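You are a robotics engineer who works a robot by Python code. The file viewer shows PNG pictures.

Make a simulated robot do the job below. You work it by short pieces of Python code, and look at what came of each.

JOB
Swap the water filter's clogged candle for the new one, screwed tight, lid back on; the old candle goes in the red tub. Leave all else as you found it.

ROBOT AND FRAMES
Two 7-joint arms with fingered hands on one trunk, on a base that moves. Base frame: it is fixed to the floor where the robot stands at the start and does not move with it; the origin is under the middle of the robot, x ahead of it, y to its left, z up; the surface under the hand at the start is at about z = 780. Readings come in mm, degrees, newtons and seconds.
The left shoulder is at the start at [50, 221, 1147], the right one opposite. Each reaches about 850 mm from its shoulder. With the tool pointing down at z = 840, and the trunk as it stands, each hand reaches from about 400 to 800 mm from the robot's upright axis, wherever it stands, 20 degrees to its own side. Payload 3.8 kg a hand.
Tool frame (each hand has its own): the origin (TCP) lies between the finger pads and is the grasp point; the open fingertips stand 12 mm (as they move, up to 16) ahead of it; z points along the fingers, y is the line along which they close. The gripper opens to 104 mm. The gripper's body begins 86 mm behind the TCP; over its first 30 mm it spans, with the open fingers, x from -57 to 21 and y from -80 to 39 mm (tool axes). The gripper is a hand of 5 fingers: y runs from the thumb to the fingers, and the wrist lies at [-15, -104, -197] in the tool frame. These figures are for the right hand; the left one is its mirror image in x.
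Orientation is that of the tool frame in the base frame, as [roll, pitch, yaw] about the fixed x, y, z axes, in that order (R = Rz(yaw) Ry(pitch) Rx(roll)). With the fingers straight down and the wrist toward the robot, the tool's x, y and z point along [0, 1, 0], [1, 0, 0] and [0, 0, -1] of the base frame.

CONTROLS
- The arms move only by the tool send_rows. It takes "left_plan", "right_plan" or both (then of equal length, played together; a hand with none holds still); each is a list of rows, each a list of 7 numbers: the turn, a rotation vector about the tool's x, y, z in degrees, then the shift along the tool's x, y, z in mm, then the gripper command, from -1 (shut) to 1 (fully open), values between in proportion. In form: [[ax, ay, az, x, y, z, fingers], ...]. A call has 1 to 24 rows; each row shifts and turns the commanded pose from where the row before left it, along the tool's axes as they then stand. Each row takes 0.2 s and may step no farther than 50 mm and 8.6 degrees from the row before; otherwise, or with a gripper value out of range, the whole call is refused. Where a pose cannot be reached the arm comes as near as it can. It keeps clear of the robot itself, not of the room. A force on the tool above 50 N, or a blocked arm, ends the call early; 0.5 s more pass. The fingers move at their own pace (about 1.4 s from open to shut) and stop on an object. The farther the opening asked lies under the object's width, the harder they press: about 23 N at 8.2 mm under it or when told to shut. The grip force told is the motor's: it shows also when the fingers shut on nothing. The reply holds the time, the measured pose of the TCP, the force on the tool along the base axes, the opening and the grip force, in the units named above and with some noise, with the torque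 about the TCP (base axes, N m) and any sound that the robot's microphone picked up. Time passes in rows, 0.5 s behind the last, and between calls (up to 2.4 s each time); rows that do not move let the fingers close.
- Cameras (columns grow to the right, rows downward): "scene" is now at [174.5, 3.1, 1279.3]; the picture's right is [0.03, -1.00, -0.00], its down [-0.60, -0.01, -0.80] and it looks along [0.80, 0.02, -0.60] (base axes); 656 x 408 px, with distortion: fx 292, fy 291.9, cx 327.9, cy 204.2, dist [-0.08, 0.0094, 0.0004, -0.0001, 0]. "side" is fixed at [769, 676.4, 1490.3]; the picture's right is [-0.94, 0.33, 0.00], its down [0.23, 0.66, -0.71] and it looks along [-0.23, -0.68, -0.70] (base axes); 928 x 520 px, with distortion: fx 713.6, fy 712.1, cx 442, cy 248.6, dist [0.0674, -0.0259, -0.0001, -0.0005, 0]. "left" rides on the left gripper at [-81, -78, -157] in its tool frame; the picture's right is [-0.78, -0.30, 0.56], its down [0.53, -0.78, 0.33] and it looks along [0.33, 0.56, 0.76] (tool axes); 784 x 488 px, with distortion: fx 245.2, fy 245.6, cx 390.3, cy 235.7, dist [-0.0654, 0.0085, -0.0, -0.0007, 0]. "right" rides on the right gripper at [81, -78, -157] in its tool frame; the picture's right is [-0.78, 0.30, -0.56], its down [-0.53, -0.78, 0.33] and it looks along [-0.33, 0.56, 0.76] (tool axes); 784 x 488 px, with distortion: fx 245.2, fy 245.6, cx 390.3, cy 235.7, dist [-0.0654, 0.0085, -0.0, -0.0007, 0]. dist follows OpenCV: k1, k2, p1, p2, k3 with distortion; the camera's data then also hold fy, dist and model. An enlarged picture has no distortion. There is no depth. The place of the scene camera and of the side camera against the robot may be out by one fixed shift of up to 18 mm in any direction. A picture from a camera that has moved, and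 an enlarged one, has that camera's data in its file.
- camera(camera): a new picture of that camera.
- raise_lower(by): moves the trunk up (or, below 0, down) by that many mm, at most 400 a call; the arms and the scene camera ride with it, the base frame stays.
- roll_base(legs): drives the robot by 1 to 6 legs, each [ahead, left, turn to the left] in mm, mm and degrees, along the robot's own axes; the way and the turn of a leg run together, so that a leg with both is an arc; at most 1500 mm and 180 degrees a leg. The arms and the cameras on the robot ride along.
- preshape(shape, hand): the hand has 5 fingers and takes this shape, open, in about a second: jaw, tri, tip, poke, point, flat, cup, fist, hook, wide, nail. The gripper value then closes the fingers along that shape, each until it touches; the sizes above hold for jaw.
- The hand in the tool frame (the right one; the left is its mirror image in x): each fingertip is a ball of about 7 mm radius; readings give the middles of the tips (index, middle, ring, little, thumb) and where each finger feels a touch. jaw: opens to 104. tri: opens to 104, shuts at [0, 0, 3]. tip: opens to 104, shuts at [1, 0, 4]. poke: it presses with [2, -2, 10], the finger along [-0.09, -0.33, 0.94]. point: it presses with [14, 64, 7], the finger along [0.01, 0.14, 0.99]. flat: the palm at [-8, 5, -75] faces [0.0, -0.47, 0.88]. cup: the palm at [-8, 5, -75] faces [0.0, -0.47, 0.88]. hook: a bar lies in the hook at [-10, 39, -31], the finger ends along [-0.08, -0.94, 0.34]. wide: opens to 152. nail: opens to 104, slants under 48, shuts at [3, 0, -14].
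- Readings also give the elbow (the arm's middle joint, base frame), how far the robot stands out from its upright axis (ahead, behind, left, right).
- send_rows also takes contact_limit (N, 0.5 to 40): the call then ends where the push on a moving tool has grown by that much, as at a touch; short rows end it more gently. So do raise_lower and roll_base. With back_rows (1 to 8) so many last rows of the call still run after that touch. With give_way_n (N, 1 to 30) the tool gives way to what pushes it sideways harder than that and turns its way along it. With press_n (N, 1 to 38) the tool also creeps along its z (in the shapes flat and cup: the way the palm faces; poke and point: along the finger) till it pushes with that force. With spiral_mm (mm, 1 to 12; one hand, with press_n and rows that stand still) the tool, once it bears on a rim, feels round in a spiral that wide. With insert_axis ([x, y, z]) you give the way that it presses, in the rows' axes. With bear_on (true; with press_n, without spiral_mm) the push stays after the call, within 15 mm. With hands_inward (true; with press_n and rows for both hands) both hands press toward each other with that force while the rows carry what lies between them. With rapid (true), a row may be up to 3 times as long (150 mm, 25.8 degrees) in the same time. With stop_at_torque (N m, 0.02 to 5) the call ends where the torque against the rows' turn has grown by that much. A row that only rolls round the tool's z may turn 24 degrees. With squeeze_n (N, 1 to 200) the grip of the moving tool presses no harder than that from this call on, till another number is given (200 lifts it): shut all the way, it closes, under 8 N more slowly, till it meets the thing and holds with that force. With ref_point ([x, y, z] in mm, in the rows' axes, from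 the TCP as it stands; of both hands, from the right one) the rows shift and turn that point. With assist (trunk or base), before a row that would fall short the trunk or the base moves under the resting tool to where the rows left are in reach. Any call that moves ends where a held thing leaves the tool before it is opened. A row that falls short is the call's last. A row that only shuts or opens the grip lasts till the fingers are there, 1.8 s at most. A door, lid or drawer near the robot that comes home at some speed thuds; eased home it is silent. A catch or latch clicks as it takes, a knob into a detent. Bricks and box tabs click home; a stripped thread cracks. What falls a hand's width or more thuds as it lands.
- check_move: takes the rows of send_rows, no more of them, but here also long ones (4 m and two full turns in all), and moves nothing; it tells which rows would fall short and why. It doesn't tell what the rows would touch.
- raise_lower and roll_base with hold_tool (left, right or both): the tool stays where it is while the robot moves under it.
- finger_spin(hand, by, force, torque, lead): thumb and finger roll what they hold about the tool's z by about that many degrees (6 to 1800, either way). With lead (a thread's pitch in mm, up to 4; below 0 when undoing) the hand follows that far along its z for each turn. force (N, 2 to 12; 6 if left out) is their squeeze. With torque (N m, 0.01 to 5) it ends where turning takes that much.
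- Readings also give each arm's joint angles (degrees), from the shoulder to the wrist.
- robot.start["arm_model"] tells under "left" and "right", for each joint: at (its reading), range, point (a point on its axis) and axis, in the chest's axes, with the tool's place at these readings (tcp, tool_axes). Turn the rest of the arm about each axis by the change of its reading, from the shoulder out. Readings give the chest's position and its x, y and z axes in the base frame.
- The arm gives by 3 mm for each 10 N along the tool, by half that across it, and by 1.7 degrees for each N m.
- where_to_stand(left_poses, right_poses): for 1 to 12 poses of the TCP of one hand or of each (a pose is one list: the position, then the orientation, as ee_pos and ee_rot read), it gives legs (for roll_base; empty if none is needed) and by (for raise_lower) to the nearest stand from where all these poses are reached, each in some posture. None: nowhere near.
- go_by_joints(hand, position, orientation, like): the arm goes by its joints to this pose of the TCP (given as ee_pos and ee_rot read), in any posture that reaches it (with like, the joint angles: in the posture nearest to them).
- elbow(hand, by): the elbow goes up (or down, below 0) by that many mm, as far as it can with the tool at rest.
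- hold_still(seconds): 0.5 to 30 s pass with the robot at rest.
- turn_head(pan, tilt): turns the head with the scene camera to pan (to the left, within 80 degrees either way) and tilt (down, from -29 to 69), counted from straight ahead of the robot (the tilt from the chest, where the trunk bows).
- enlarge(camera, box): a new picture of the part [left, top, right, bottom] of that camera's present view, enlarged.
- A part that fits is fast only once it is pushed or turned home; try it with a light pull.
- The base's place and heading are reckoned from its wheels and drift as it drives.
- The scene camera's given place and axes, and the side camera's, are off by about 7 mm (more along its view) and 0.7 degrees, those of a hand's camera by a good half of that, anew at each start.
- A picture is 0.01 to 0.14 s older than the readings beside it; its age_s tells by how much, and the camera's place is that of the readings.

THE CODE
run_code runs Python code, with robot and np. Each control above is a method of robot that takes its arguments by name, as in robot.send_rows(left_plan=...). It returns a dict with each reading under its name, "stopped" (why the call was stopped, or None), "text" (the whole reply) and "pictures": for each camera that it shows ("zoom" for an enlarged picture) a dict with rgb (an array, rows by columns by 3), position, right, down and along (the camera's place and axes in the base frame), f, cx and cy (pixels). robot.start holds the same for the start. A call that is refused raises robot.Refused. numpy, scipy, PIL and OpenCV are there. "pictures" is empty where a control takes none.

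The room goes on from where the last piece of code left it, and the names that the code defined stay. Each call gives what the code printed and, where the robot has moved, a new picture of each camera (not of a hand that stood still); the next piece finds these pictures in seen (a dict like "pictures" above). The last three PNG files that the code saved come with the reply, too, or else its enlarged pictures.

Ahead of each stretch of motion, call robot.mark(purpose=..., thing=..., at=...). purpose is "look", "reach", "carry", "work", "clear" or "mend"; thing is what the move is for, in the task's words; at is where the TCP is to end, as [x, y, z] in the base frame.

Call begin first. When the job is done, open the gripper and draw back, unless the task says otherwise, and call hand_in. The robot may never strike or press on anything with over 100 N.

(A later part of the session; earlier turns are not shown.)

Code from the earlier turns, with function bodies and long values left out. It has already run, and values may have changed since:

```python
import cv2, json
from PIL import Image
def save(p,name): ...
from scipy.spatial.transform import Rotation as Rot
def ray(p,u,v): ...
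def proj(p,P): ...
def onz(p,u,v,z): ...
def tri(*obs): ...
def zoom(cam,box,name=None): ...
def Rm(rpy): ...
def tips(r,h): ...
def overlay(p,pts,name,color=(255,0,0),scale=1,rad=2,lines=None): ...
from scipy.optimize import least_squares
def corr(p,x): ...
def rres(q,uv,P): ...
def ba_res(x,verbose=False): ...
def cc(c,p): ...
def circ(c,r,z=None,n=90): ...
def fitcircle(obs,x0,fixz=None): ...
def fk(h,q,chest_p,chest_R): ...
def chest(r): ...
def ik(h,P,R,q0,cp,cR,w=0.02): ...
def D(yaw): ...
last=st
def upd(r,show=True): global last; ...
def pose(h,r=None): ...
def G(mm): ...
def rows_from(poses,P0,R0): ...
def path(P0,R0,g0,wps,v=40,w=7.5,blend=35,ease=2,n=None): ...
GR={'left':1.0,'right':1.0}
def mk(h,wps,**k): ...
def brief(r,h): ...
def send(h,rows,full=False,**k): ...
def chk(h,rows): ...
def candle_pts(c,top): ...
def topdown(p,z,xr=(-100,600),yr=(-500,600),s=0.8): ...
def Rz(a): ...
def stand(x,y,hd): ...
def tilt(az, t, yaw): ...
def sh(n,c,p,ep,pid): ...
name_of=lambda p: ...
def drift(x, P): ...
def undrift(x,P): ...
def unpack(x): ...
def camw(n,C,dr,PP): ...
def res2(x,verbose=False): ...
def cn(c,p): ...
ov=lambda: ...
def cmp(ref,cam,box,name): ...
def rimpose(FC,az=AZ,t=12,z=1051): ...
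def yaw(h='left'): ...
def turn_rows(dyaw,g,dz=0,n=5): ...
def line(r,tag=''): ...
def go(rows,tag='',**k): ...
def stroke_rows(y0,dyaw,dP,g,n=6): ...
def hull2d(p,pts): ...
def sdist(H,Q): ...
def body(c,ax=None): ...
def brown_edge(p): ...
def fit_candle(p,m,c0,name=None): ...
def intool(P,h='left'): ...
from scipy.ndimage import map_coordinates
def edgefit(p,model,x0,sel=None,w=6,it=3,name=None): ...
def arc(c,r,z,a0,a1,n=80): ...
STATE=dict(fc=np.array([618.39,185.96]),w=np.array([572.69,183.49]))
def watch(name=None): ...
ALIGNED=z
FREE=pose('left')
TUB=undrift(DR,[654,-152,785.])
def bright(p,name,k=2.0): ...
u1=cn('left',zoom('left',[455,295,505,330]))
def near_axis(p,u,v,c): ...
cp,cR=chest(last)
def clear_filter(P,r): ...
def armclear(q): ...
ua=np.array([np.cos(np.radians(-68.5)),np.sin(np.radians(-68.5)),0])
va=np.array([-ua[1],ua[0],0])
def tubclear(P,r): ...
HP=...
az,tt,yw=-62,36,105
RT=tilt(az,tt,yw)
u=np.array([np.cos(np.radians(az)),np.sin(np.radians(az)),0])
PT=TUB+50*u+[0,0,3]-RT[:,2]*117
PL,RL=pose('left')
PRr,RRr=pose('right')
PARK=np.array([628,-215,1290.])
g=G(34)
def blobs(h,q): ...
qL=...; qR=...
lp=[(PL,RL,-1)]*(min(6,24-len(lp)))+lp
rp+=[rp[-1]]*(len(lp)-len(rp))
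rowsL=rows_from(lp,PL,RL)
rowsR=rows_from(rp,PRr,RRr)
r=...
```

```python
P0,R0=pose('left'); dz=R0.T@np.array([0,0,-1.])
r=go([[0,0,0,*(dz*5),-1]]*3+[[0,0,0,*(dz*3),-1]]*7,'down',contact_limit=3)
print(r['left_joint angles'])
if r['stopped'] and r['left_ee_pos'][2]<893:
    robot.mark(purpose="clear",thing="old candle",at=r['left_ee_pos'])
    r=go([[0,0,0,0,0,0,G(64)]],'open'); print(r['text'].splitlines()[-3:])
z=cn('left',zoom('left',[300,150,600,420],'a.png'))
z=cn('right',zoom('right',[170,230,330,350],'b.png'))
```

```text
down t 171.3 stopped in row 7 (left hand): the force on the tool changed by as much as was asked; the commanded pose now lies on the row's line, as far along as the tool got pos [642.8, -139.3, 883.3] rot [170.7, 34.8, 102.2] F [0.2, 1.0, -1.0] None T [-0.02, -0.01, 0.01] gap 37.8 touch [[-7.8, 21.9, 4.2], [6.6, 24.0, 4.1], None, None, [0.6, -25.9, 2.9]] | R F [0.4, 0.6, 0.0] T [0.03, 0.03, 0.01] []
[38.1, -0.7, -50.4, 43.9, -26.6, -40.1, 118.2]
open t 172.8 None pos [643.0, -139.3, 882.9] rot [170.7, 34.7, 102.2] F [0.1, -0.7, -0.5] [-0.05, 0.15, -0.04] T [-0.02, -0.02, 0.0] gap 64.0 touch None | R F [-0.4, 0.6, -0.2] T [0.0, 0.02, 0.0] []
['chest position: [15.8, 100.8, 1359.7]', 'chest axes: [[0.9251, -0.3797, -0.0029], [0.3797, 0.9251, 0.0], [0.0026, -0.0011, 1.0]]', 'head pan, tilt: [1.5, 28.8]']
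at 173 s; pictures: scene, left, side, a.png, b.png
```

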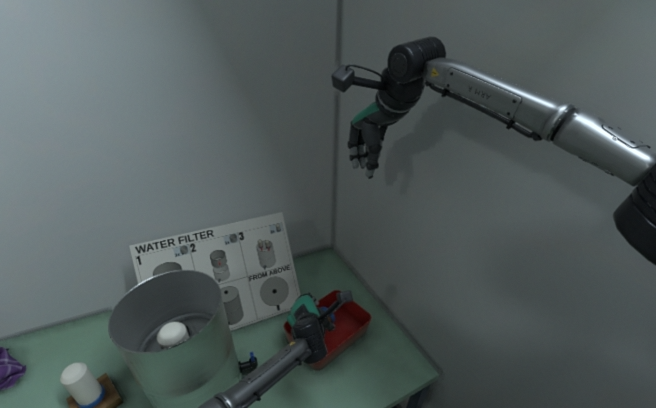

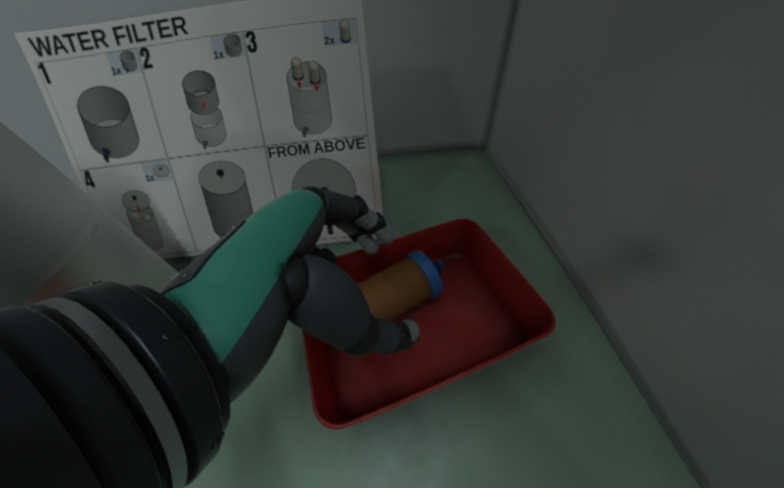

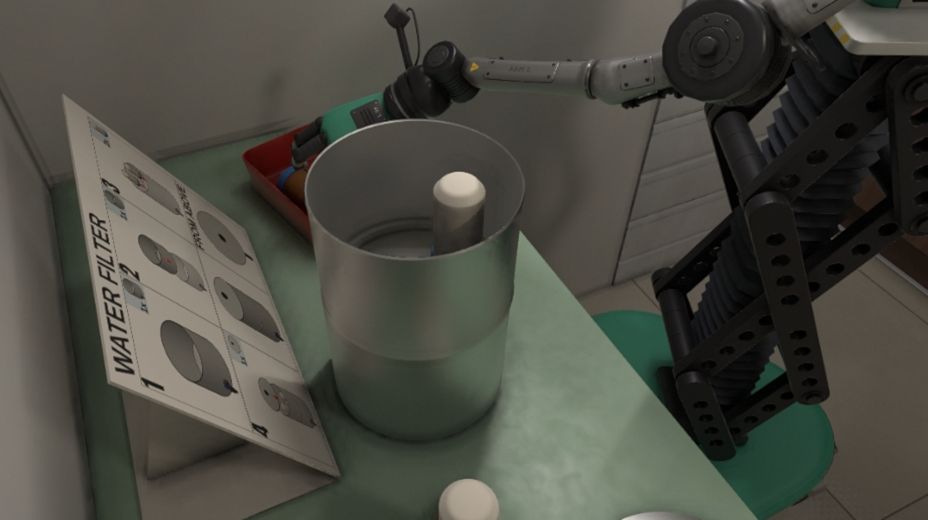

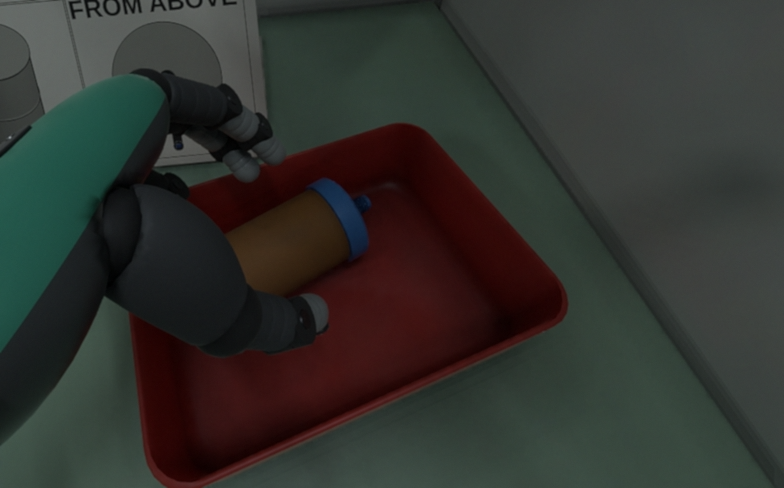

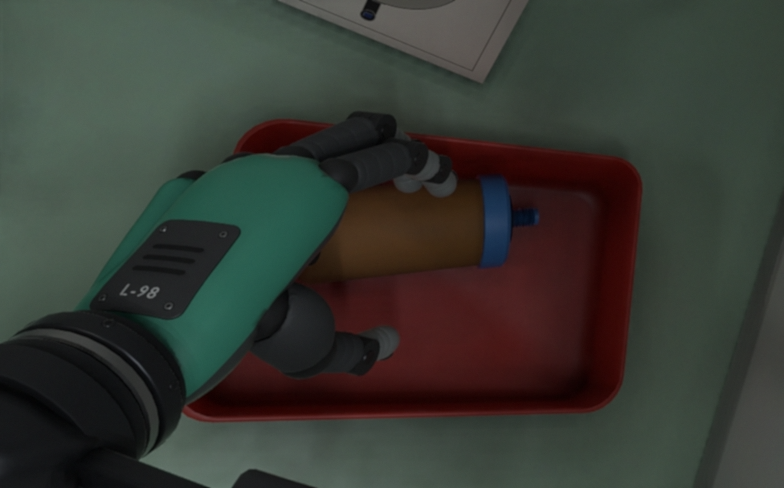

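```python
NEW=np.array([650.4,420.9,912.7]); g=G(64)
PL,RL=pose('left'); cp,cR=chest(last)
lp=path(PL,RL,g,[(PL+[-12,25,110],tilt(az,22,98),g),([590,40,1125],D(82),g),([600,330,1125],D(55),g),([NEW[0],NEW[1],1010],D(45),g),([NEW[0],NEW[1],940],D(45),g)],v=44,w=8,blend=50)
qL=np.array(last['left_joint angles']); qR=np.array(last['right_joint angles']); br,_=blobs('right',qR); ok=True
for a,Ra,_ in lp:
    qL,e1_=ik('left',a,Ra,qL,cp,cR,w=.05); bl,el=blobs('left',qL); bl=bl[:-2]
    c1_=armclear(qL); c2_=min(clear_filter(a+Ra@np.array(x,float),r_) for x,r_ in HP[:11]); c3_=min(np.linalg.norm(p-q_)-r1-r2 for p,r1 in bl for q_,r2 in br)
    print(a.round(),qL.round(),round(c1_),round(c2_),round(c3_),round(e1_,1)); ok&=min(c1_,c2_,c3_)>20
rows=rows_from(lp,PL,RL); t=robot.check_move(left_plan=rows[:24])['text']; print(len(rows),ok,t)
if ok and len(rows)<=24 and 'every row is in reach' in t:
    robot.mark(purpose="reach",thing="new candle",at=[NEW[0],NEW[1],901.5])
    r=send('left',rows)
    z=cn('left',zoom('left',[340,200,520,370])); overlay(z,candle_pts(NEW,NEW[2]),'a.png',rad=1); n1=z
    z=cn('scene',zoom('scene',[30,300,150,408])); overlay(z,np.r_[candle_pts(NEW,NEW[2]),tips(last,'left')],'b.png',rad=1); n2=z
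    watch('c.png')
```

```text
[ 642. -137.  894.] [ 38.   1. -50.  48. -23. -43. 114.] 100 156 184 0.0
[ 638. -130.  926.] [ 38.   5. -50.  59. -15. -51. 103.] 95 150 154 0.0
[ 633. -118.  967.] [ 39.   9. -50.  69.  -8. -61.  92.] 98 141 120 0.0
[ 627.  -98. 1003.] [ 40.  13. -49.  78.  -2. -69.  83.] 95 123 99 0.0
[ 619.  -68. 1033.] [ 41.  18. -48.  87.   5. -76.  75.] 71 97 95 0.0
[ 610.  -35. 1061.] [ 41.  23. -46.  95.  11. -83.  69.] 54 72 104 0.0
[ 601.   -2. 1089.] [ 43.  28. -44. 101.  17. -89.  62.] 51 64 120 0.0
[ 594.   32. 1112.] [ 44.  32. -42. 105.  22. -94.  56.] 57 58 141 0.0
[ 592.   72. 1124.] [ 41.  39. -38. 111.  28. -93.  51.] 62 46 157 0.0
[ 593.  115. 1125.] [ 36.  48. -32. 115.  35. -88.  46.] 63 46 191 0.0
[ 594.  159. 1125.] [ 30.  57. -26. 117.  43. -81.  40.] 63 46 231 0.0
[ 596.  203. 1125.] [ 21.  66. -18. 118.  52. -72.  33.] 63 46 275 0.0
[ 597.  247. 1125.] [  5.  74.  -3. 117.  62. -64.  24.] 63 46 320 0.1
[ 599.  291. 1124.] [ -9.  68.  16. 114.  67. -67.   8.] 63 45 367 0.1
[ 605.  329. 1113.] [-13.  64.  23. 109.  71. -68.  -5.] 61 36 412 0.0
[ 616.  359. 1089.] [-13.  62.  22. 102.  75. -66. -17.] 57 37 453 0.0
[ 630.  385. 1056.] [-10.  61.  18.  93.  78. -64. -28.] 60 55 494 0.0
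[ 643.  407. 1022.] [ -4.  59.  13.  83.  81. -63. -39.] 73 73 534 0.0
[650. 420. 983.] [  1.  56.   9.  75.  81. -62. -47.] 85 86 565 0.0
[650. 421. 951.] [  3.  53.   7.  70.  81. -60. -51.] 87 88 582 0.0
[650. 421. 940.] [  4.  52.   6.  68.  80. -59. -53.] 87 88 588 0.0
21 True every row is in reach
left fingertips at the last pose, as now bent (base frame): [[672.0, 387.0, 935.0], [685.0, 399.0, 935.0], [664.0, 443.0, 995.0], [671.0, 451.0, 1001.0], [623.0, 449.0, 936.0]]
left t 177.9 stop None pos [652.3, 418.9, 938.8] rot [-179.9, 0.0, 44.9] F [0.2, -1.1, 1.5] T [0.01, -0.01, 0.02] gap 64.0 grip 0.0 q [3.6, 58.3, -2.1, 68.1, 88.5, -54.2, -52.1]
   chamber [616.8 187.1] white [571.2 183.5] socket [662.3 190.7] rise -0.53
at 178 s; pictures: scene, left, side, a.png, b.png, c.png
```

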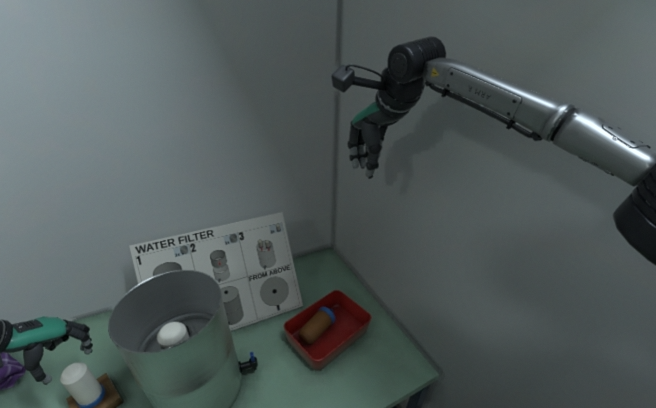

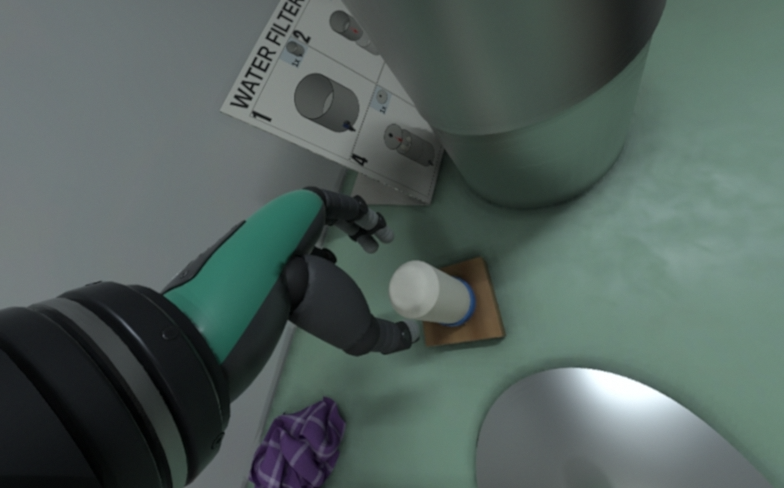

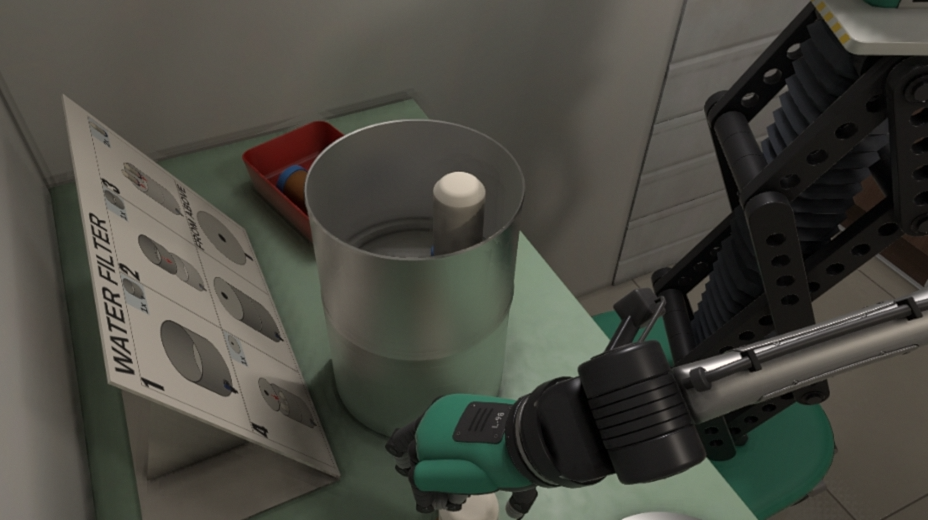

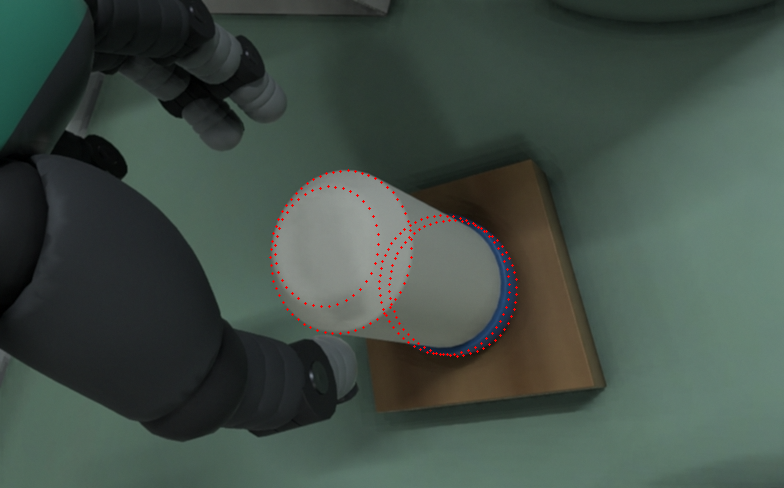

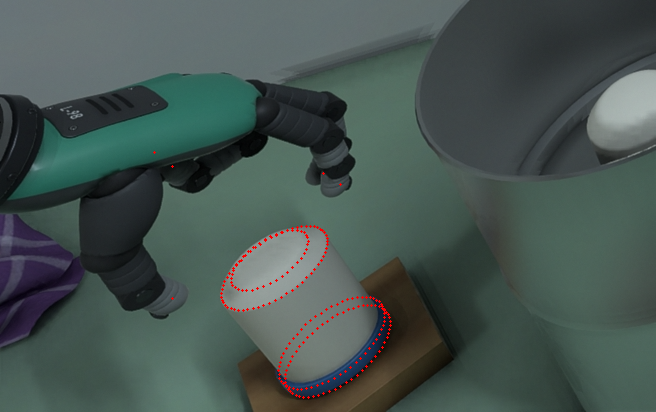

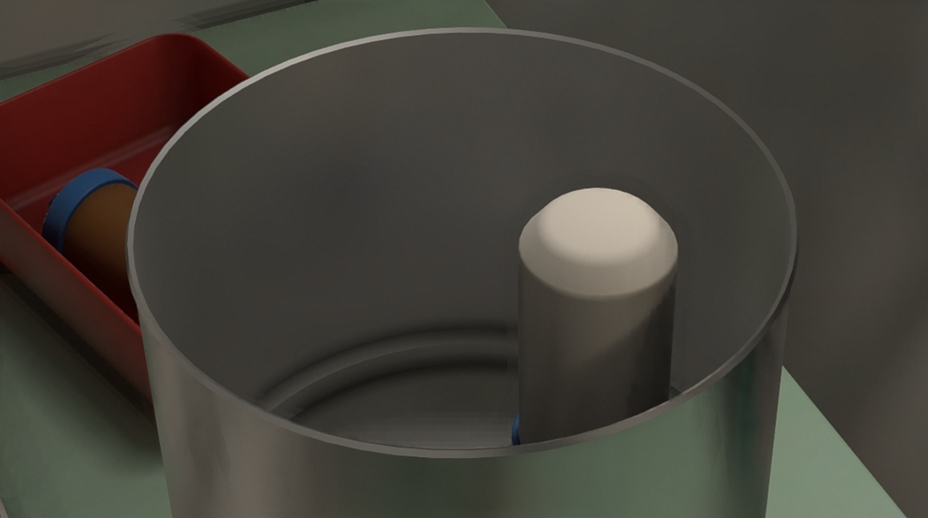

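```python
FC=np.r_[STATE['fc'],1067.]
PR,RR=rimpose(FC,z=1054); PR=PR-RR[:,1]*1.0
robot.mark(purpose="reach",thing="water filter's upper chamber",at=PR.tolist())
r=upd(robot.preshape(shape="tri",hand="right"),False); GR['right']=1.0
PL,RL=pose('left'); PRr,RRr=pose('right'); gr=G(34)
rp=path(PRr,RRr,1.0,[([550,10,1200],tilt(30,6,112),G(45)),(PR-RR[:,2]*80,RR,gr),(PR-RR[:,2]*30,RR,gr)],v=40,w=7,blend=25)
lp=path(PL,RL,G(64),[([NEW[0]+0.3,NEW[1],901.3],D(45),G(60))],n=6,ease=2)
lp+=[lp[-1]]*(len(rp)-len(lp))
rowsL=rows_from(lp,PL,RL); rowsR=rows_from(rp,PRr,RRr)
t=robot.check_move(left_plan=rowsL,right_plan=rowsR)['text']; print(len(rowsL),t)
if 'every row is in reach' in t:
    robot.mark(purpose="reach",thing="new candle",at=[NEW[0],NEW[1],901.3])
    r=upd(robot.send_rows(left_plan=rowsL,right_plan=rowsR)); GR['left']=G(60); GR['right']=gr
    z=cn('left',zoom('left',[340,200,500,345])); overlay(z,np.r_[candle_pts(pose('left')[0],pose('left')[0][2]+11)],'a.png',rad=1)
    h1=cn('right',zoom('right',[320,170,500,380])); overlay(h1,np.r_[circ(FC,100.3,n=300),tips(last,'right')],'b.png',rad=1)
```

```text
13 every row is in reach
left fingertips at the last pose, as now bent (base frame): [[671.0, 388.0, 897.0], [684.0, 400.0, 897.0], [663.0, 445.0, 957.0], [670.0, 453.0, 963.0], [621.0, 451.0, 898.0]]
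right fingertips at the last pose, as now bent (base frame): [[576.0, 163.0, 1092.0], [587.0, 148.0, 1091.0], [539.0, 87.0, 1131.0], [544.0, 78.0, 1137.0], [493.0, 82.0, 1069.0]]
time: 181.9
left_ee_pos: [651.6, 421.7, 901.5]
left_ee_rot: [179.7, -0.2, 44.9]
left_contact_force: [-0.4, 0.3, -0.3]
left_wrist_torque: [0.03, 0.01, 0.01]
left_finger_gap: 60.7
left_gripper_force: 0.0
left_shape: tri
left_fingertips: [[-9.3, 37.2, 3.3], [9.1, 38.1, 4.1], [25.0, -7.6, -55.7], [36.1, -8.5, -63.0], [0.1, -37.5, 3.9]]
left_joint angles: [6.3, 53.8, -3.7, 61.5, 88.0, -52.3, -58.3]
left_elbow: [268.3, 487.0, 1191.4]
right_ee_pos: [536.6, 117.2, 1082.3]
right_ee_rot: [168.0, 0.0, 129.9]
right_contact_force: [0.2, 0.1, 0.0]
right_wrist_torque: [-0.05, -0.02, 0.0]
right_finger_gap: 33.3
right_gripper_force: 0.0
right_shape: tri
right_fingertips: [[9.0, 24.5, 3.8], [-9.4, 23.4, 3.8], [-24.8, -7.0, -55.3], [-36.2, -8.8, -62.5], [-0.7, -24.8, 3.0]]
right_joint angles: [77.3, 8.1, -93.0, 85.3, -121.9, 38.0, -153.7]
right_elbow: [229.5, -239.6, 1293.4]
left joints allow a turn about the tool's z of: [30.0, -170.0]
right joints allow a turn about the tool's z of: [100.0, -10.0]
trunk travel left (down, up): [-429.0, 27.0]
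robot x, y, heading: [40.6, 86.7, -22.3]
stands out: [506.0, 357.0, 651.0, 359.0]
chest position: [15.7, 101.2, 1359.8]
chest axes: [[0.9251, -0.3797, -0.0027], [0.3797, 0.9251, -0.0002], [0.0026, -0.0008, 1.0]]
head pan, tilt: [1.5, 28.8]
at 182 s; pictures: scene, right, left, side, a.png, b.png
```

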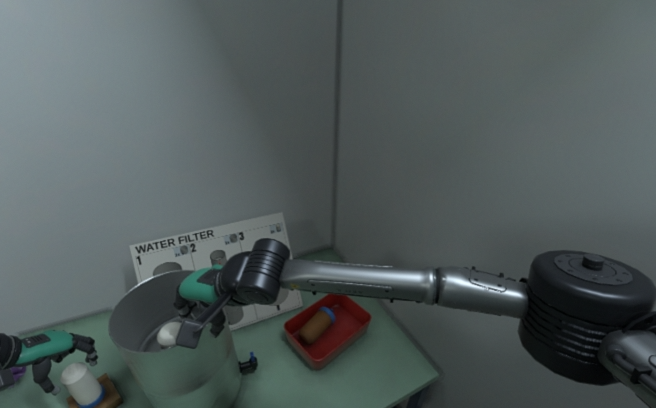

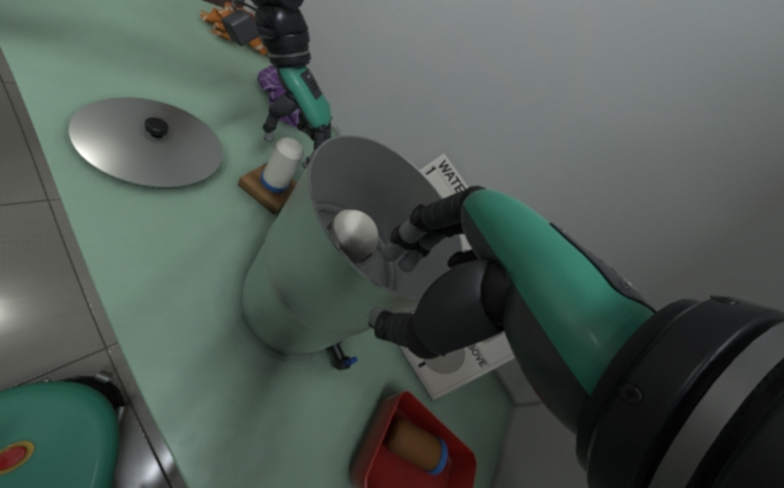

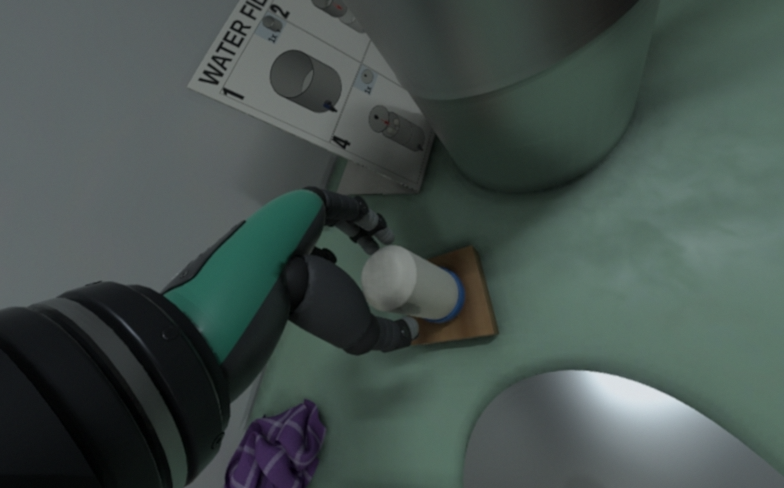

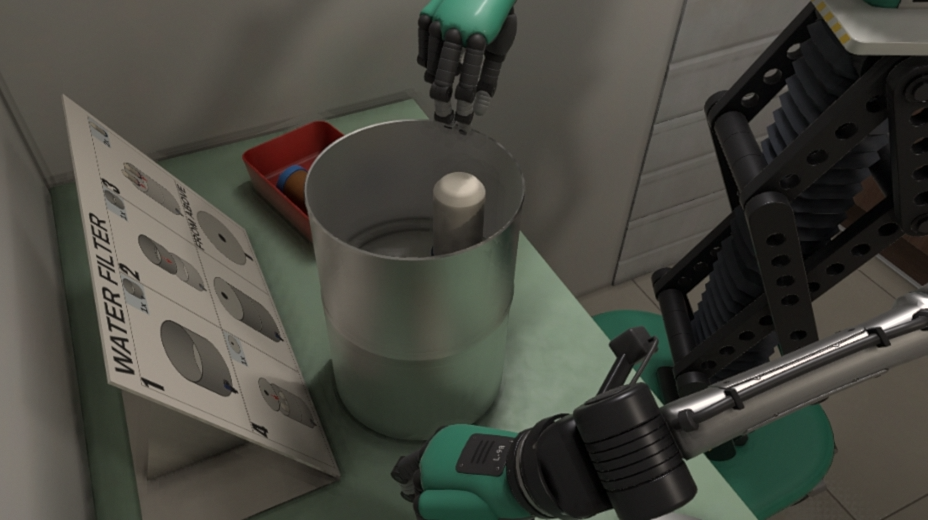

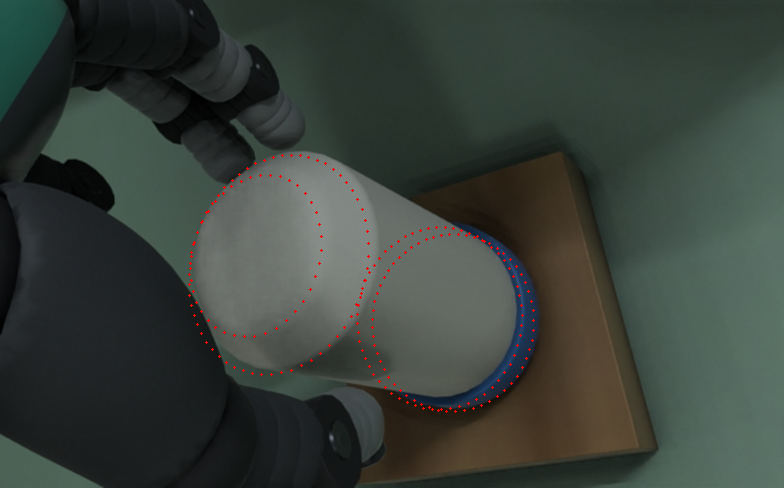

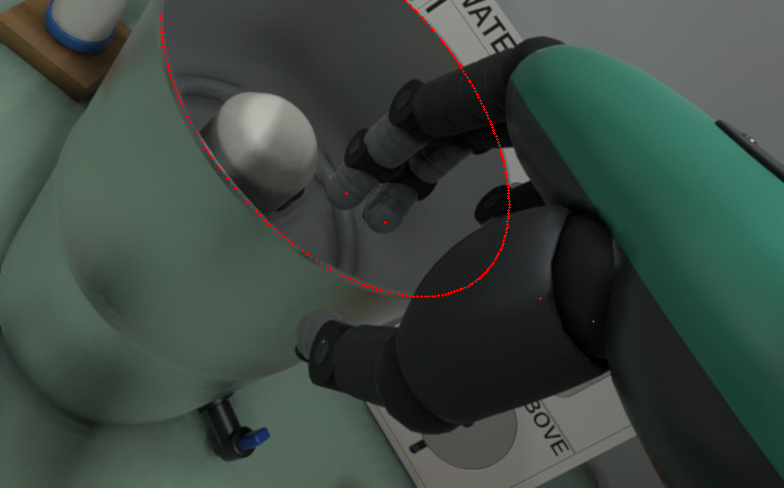

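```python
PRr,RRr=pose('right')
rp=path(PRr,RRr,gr,[(PR,RR,G(30))],n=5,ease=0); rowsR=rows_from(rp,PRr,RRr)
rowsL=[[0,0,0,-0.2,0.2,0,G(60)]]*5
r=upd(robot.send_rows(left_plan=rowsL,right_plan=rowsR,contact_limit=4),False); brief(r,'right'); brief(r,'left')
if not r['stopped']:
    r=upd(robot.send_rows(left_plan=[[0,0,0,0,0,0,-1]],right_plan=[[0,0,0,0,0,0,-1]],squeeze_n=20),False); GR.update(left=-1,right=-1)
    line(r,'close'); brief(r,'right'); print(r['right_touch']); NEWGRIP=pose('left')
    watch('c.png')
    tc=r['left_touch']
    if abs(r['left_finger_gap']-41)<4 and abs(tc[0][1]-tc[1][1])<4:
        robot.mark(purpose="carry",thing="new candle",at=[660.5,189.6,1047])
        r=go([[0,0,0,0,0,-5,-1]]*6,'lift',contact_limit=6)
        z=cn('left',zoom('left',[340,200,500,345],'a.png')); NEWPIC=z
        z=cn('right',zoom('right',[230,120,330,220],'b.png'))
```

```text
right t 183.6 stop None pos [540.7, 123.7, 1054.8] rot [168.0, 0.0, 129.9] F [-0.7, 0.4, 0.5] T [-0.01, -0.03, -0.01] gap 28.9 grip 0.1 q [74.8, 6.0, -94.6, 81.7, -124.2, 35.5, -153.6]
left t 183.6 stop None pos [651.3, 421.9, 902.1] rot [179.7, -0.2, 44.9] F [0.7, -0.8, -0.2] T [-0.01, -0.04, -0.01] gap 60.7 grip 0.1 q [6.1, 53.9, -3.7, 61.9, 88.0, -52.3, -58.0]
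close t 185.1 None pos [651.4, 422.0, 902.0] rot [179.7, -0.1, 44.9] F [0.2, -0.4, 0.1] [0.19, 0.07, 0.13] T [-0.02, -0.01, -0.01] gap 41.3 touch [[-7.4, 24.0, 3.7], [7.6, 23.9, 4.0], None, None, [0.3, -24.7, 3.1]] | R F [-0.2, 0.0, -0.3] T [-0.06, 0.0, 0.0] []
right t 185.1 stop None pos [539.2, 123.7, 1054.0] rot [168.0, 0.0, 129.9] F [-0.2, 0.0, -0.3] T [-0.06, 0.0, 0.0] gap 0.8 grip 19.9 q [74.8, 6.0, -94.6, 81.6, -124.1, 35.4, -153.7]
[[8.8, 1.2, 1.6], [-9.9, -0.4, 3.0], None, None, [-1.3, -4.1, 3.3]]
   chamber [616.8 187.2] white [571.3 183.6] socket [662.3 190.8] rise 3.25
lift t 186.8 None pos [650.6, 421.3, 931.0] rot [179.7, -0.2, 44.9] F [0.7, -0.6, -2.8] None T [-0.03, -0.02, -0.01] gap 40.1 touch [[-7.3, 24.4, 4.4], [6.8, 24.4, 4.1], None, None, [-1.4, -25.1, 2.9]] | R F [-1.7, -1.1, 0.1] T [-0.03, 0.02, -0.02] []
at 187 s; pictures: scene, right, left, side, c.png, a.png, b.png
```

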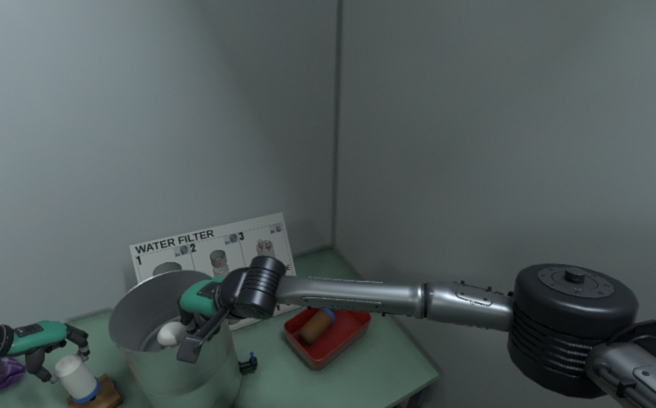

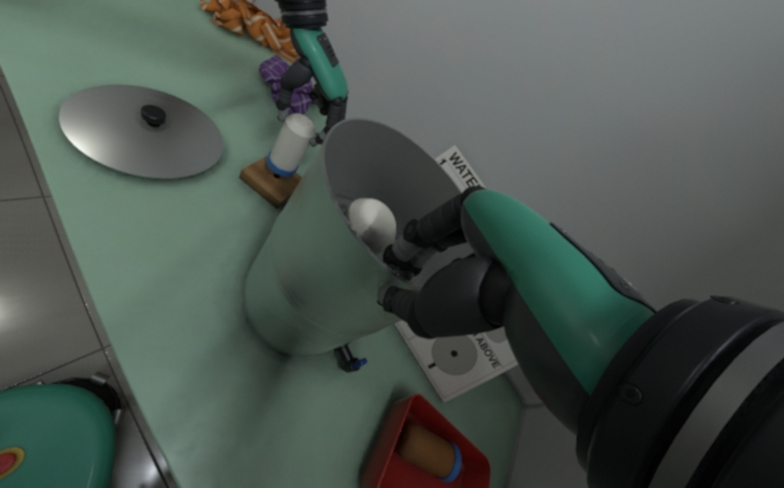

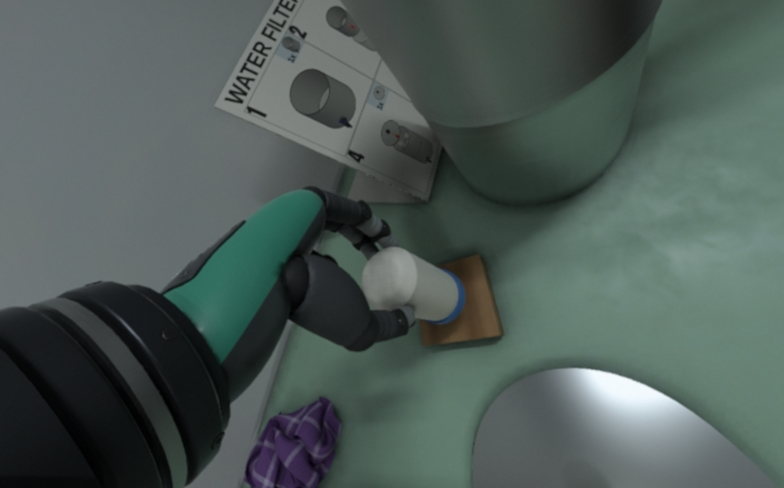

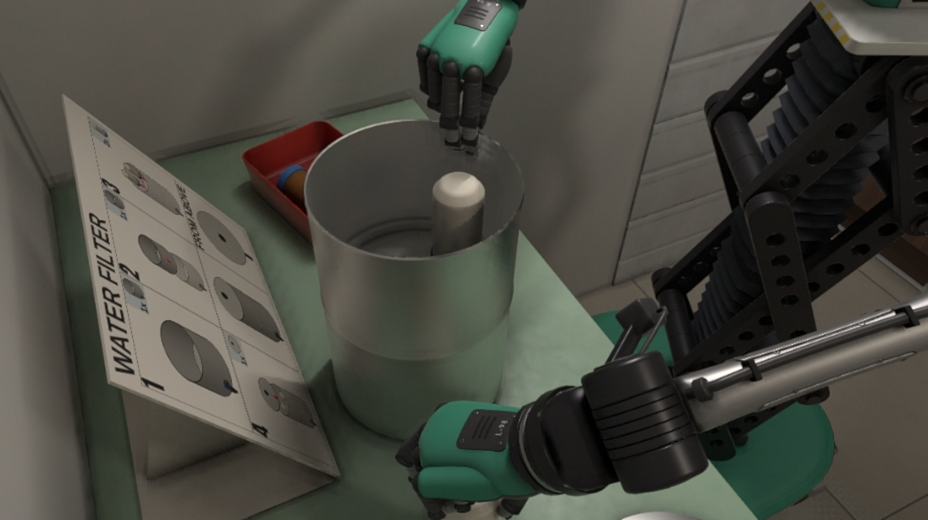

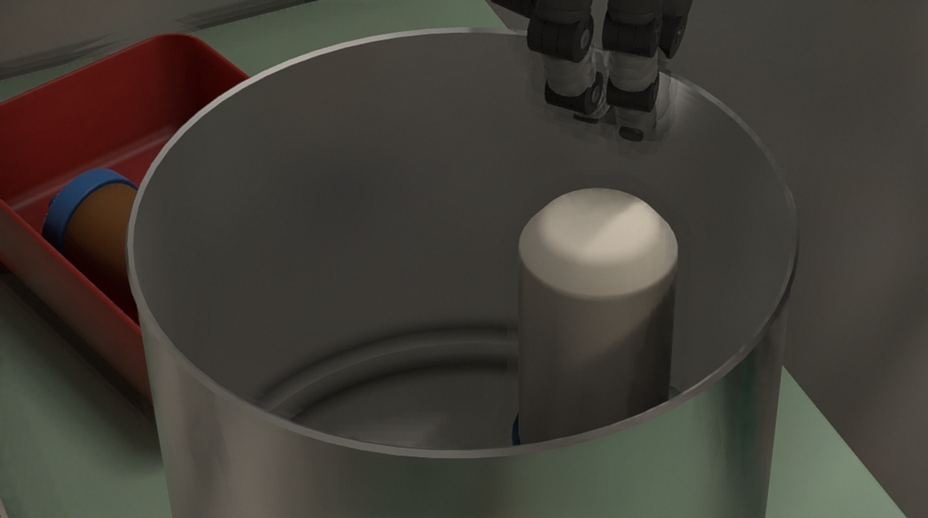

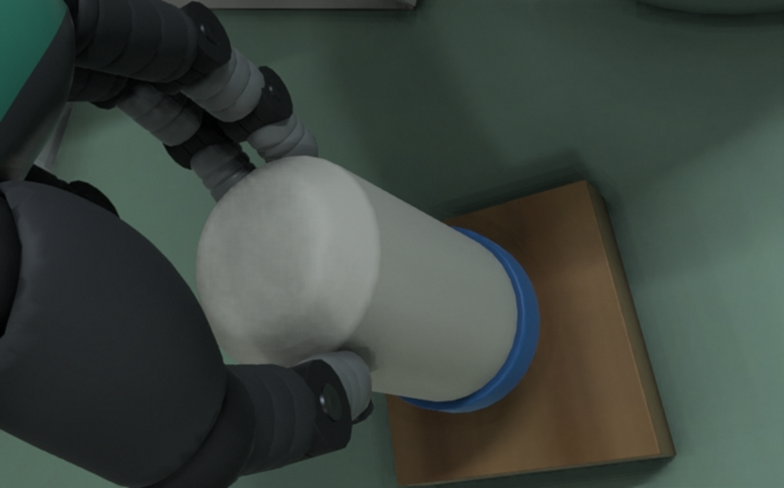

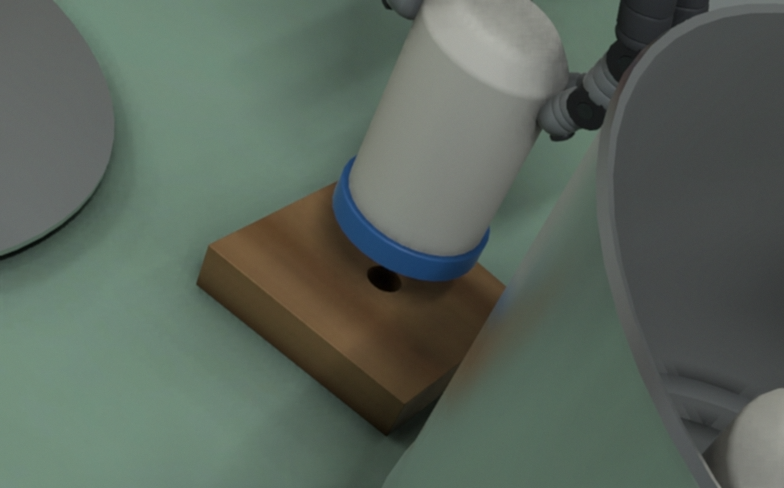

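```python
PL,RL=pose('left'); cp,cR=chest(last)
lp=path(PL,RL,-1,[([650,408,1130],D(38),-1),([652,352,1220],D(30),-1),([660.3,189.5,1220],D(19),-1),([660.3,189.5,1160],D(17),-1)],v=38,w=7,blend=35)
qL=np.array(last['left_joint angles']); qR=np.array(last['right_joint angles']); br,_=blobs('right',qR)
for a,Ra,_ in lp:
    qL,e1_=ik('left',a,Ra,qL,cp,cR,w=.05); bl,el=blobs('left',qL)
    print(a.round(),qL.round(),round(np.linalg.norm(a[:2]-FC[:2])),round(a[2]-117-1067),round(min(np.linalg.norm(p-q_)-r1-r2 for p,r1 in bl for q_,r2 in br)))
rows=rows_from(lp,PL,RL); t=robot.check_move(left_plan=rows)['text']; print(len(rows),t)
if 'every row is in reach' in t:
    r=go(rows,'carry'); print(r['left_joint angles'])
    v1=cn('left',zoom('left',[420,255,510,335])); bright(v1,'a.png',1.8)
    v2=cn('side',zoom('side',[300,40,450,240],'b.png'))
    v3=cn('scene',zoom('scene',[110,225,220,345],'c.png'))
```

```text
[651. 421. 940.] [  3.  58.  -1.  68.  88. -54. -53.] 236 -244 224
[650. 419. 969.] [  1.  61.   1.  72.  89. -56. -50.] 234 -215 224
[ 650.  416. 1006.] [ -0.  64.   4.  76.  91. -59. -48.] 232 -178 228
[ 650.  414. 1044.] [ -1.  68.   6.  79.  93. -62. -46.] 229 -140 224
[ 650.  411. 1082.] [ -1.  70.   9.  81.  94. -66. -44.] 227 -102 222
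[ 650.  407. 1119.] [  1.  73.   9.  82.  96. -69. -42.] 222 -65 221
[ 651.  393. 1153.] [  9.  75.   5.  83.  97. -73. -41.] 209 -31 212
[ 651.  374. 1185.] [ 20.  74.  -1.  83.  96. -79. -40.] 190 1 201
[ 652.  350. 1211.] [ 32.  71.  -7.  83.  93. -84. -38.] 167 27 182
[ 654.  318. 1220.] [ 39.  67. -11.  84.  90. -87. -36.] 136 36 153
[ 656.  280. 1220.] [ 44.  62. -15.  84.  87. -88. -35.] 101 36 122
[ 658.  243. 1220.] [ 48.  57. -19.  84.  84. -89. -34.] 69 36 93
[ 659.  208. 1217.] [ 52.  53. -22.  83.  82. -89. -34.] 47 33 69
[ 660.  191. 1196.] [ 51.  51. -23.  82.  81. -87. -35.] 44 12 60
[ 660.  190. 1169.] [ 48.  51. -23.  82.  81. -85. -37.] 44 -15 58
[ 660.  190. 1160.] [ 46.  51. -23.  82.  81. -84. -38.] 44 -24 55
16 every row is in reach
left fingertips at the last pose, as now bent (base frame): [[659.0, 160.0, 1156.0], [676.0, 165.0, 1156.0], [683.0, 200.0, 1226.0], [694.0, 205.0, 1231.0], [652.0, 218.0, 1157.0]]
carry t 191.1 None pos [660.2, 188.6, 1159.5] rot [179.9, 0.1, 16.9] F [-0.5, 1.2, -2.2] None T [0.01, -0.01, 0.0] gap 40.1 touch [[-8.1, 24.3, 4.2], [6.8, 23.8, 3.6], None, None, [-0.5, -24.5, 3.6]] | R F [-1.8, 0.4, -0.1] T [-0.04, 0.02, 0.06] []
[46.6, 51.4, -24.1, 82.4, 82.2, -83.4, -38.0]
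at 191 s; pictures: scene, left, side, a.png, b.png, c.png
```

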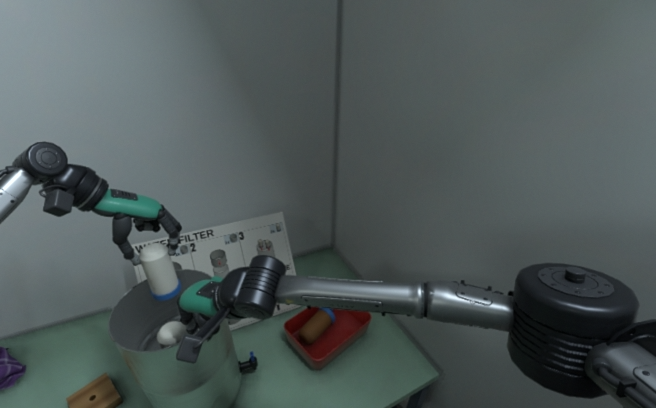

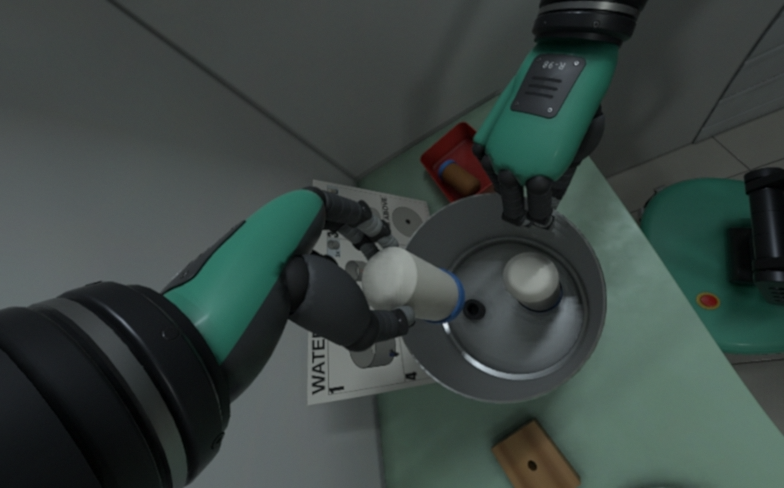

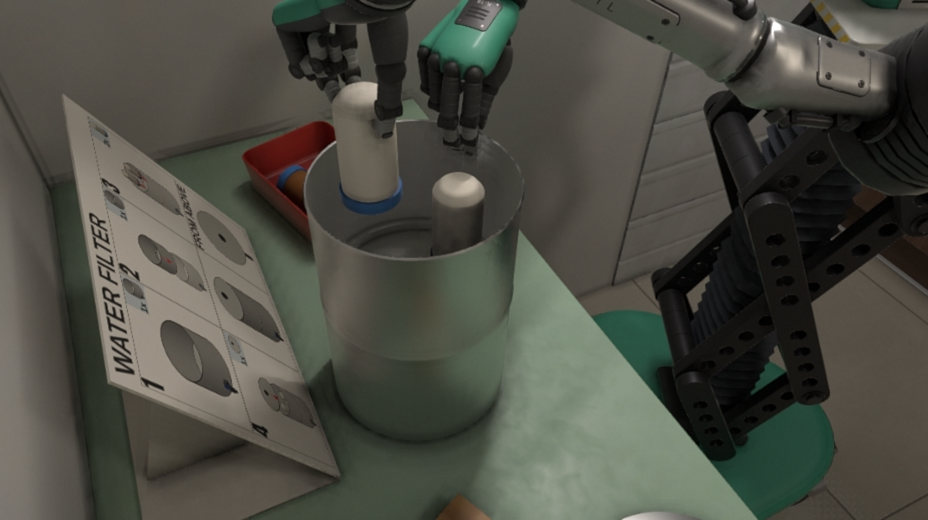

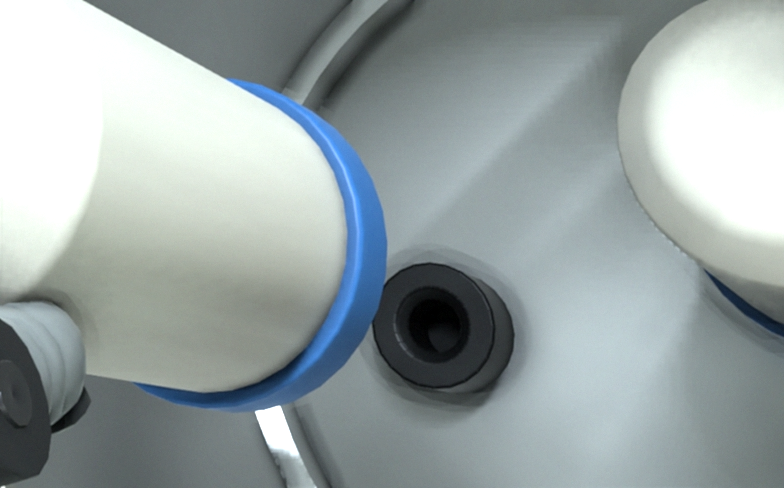

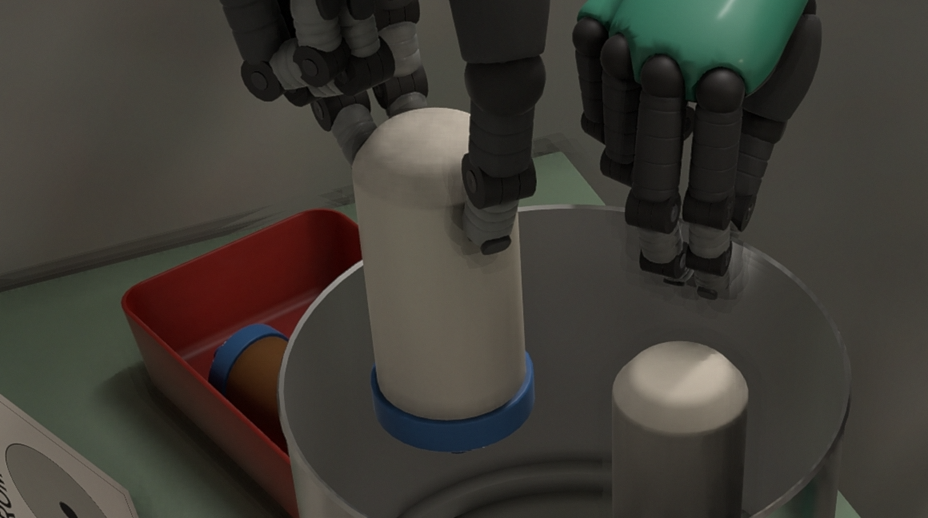

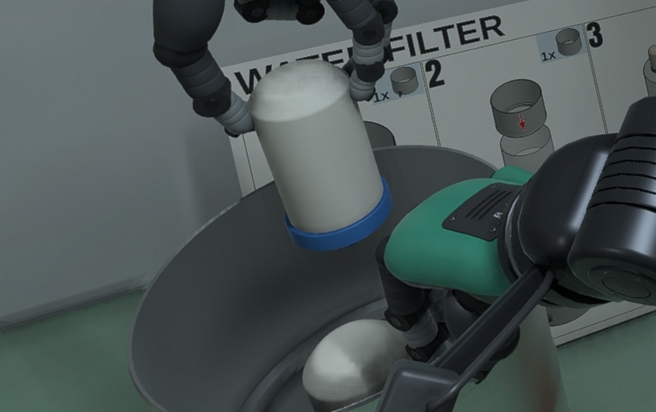

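```python
def tool_cam(p,P0,R0):
    q=dict(p); q['position']=R0.T@(p['position']-P0)
    for k in('right','down','along'): q[k]=R0.T@p[k]
    return q
def cand_curves(x,cam):
    c=x[:3]; Rr=Rot.from_rotvec(np.radians([x[3],x[4],0])).as_matrix()
    o=Rr.T@(cam['position']-c); phi=np.arctan2(o[1],o[0]); ds=np.hypot(o[0],o[1]); h=np.arccos(25/ds)
    def ring(r,z,a0,a1,n): a=phi+np.radians(np.linspace(a0,a1,n)); return np.c_[r*np.cos(a),r*np.sin(a),np.full(n,z)]
    def ln(a,z0,z1,n): return np.c_[np.full(n,25*np.cos(a)),np.full(n,25*np.sin(a)),np.linspace(z0,z1,n)]
    cur=[ring(25,7.5,95,200,40),ring(25,7.5,-200,-160,15),ring(25,7.5,-40,55,30),ring(25,92,-45,65,40),ring(28,104,-40,70,40),ln(phi+h,22,75,30),ln(phi-h,50,70,12)]
    return [k@Rr.T+c for k in cur]
def fit_in_hand(cam,name):
    im=cv2.GaussianBlur(cam['rgb'].astype(np.float32),(0,0),1.0); x=np.array([0,0,-10.5,0,0.])
    for w in(12,7,4,3):
        Us=[proj(cam,k) for k in cand_curves(x,cam)]; U=np.vstack(Us); Tn=np.vstack([np.gradient(k,axis=0) for k in Us]); N=np.c_[Tn[:,1],-Tn[:,0]]; N/=np.linalg.norm(N,axis=1)[:,None]
        s=np.arange(-w,w+.01,.25); pts=U[:,None,:]+s[None,:,None]*N[:,None,:]
        prof=np.stack([map_coordinates(im[...,c],[pts[...,1],pts[...,0]],order=1,mode='nearest') for c in range(3)],-1)
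        gr=np.linalg.norm(np.gradient(prof,axis=1),axis=2); E=U+s[gr.argmax(1)][:,None]*N
        x=least_squares(lambda y:np.r_[((proj(cam,np.vstack(cand_curves(y,cam)))-E)*N).sum(1),(y[:2])*.7],x,loss='cauchy',f_scale=1.2).x
    o=np.clip(cam['rgb']*1.4,0,255).astype(np.uint8).copy()
    for a in proj(cam,np.vstack(cand_curves(x,cam))): cv2.circle(o,(int(round(a[0])),int(round(a[1]))),1,(255,0,0),-1)
    Image.fromarray(o).save(name)
    Rr=Rot.from_rotvec(np.radians([x[3],x[4],0])).as_matrix(); return x,x[:3]+Rr@[0,0,125]
np.set_printoptions(precision=2,suppress=True)
camN=tool_cam(cn('left',zoom('left',[340,200,500,345])),*pose('left')); camO=tool_cam(ALIGNED,*FREE)
xo,tipo=fit_in_hand(camO,'a.png'); xn,tipn=fit_in_hand(camN,'b.png'); print('old',xo,tipo); print('new',xn,tipn)
print('old stem world',FREE[0]+FREE[1]@tipo,'new stem world',pose('left')[0]+pose('left')[1]@tipn)
for zt in(940,944): print('socket',onz(v1,433,325,zt),onz(u1,346,230,zt))
print('new stem seen',tri((v2,459,448),(v3,343,240)))
np.set_printoptions(precision=1,suppress=True)
```

```text
old [  0.52  -0.24 -10.2   -0.53   0.42] [  1.43   0.93 114.79]
new [ -2.93  -0.69 -12.35   0.02   0.96] [ -0.83  -0.75 112.63]
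old stem world [662.96 189.16 932.52] new stem world [ 659.06  188.83 1046.87]
socket [661.87 189.56 940.  ] [660.97 188.15 940.  ]
socket [660.75 190.1  944.  ] [659.86 188.41 944.  ]
new stem seen (array([ 659.83,  194.34, 1047.98]), [0.3, 0.3])
at 191 s; pictures: a.png, b.png
```

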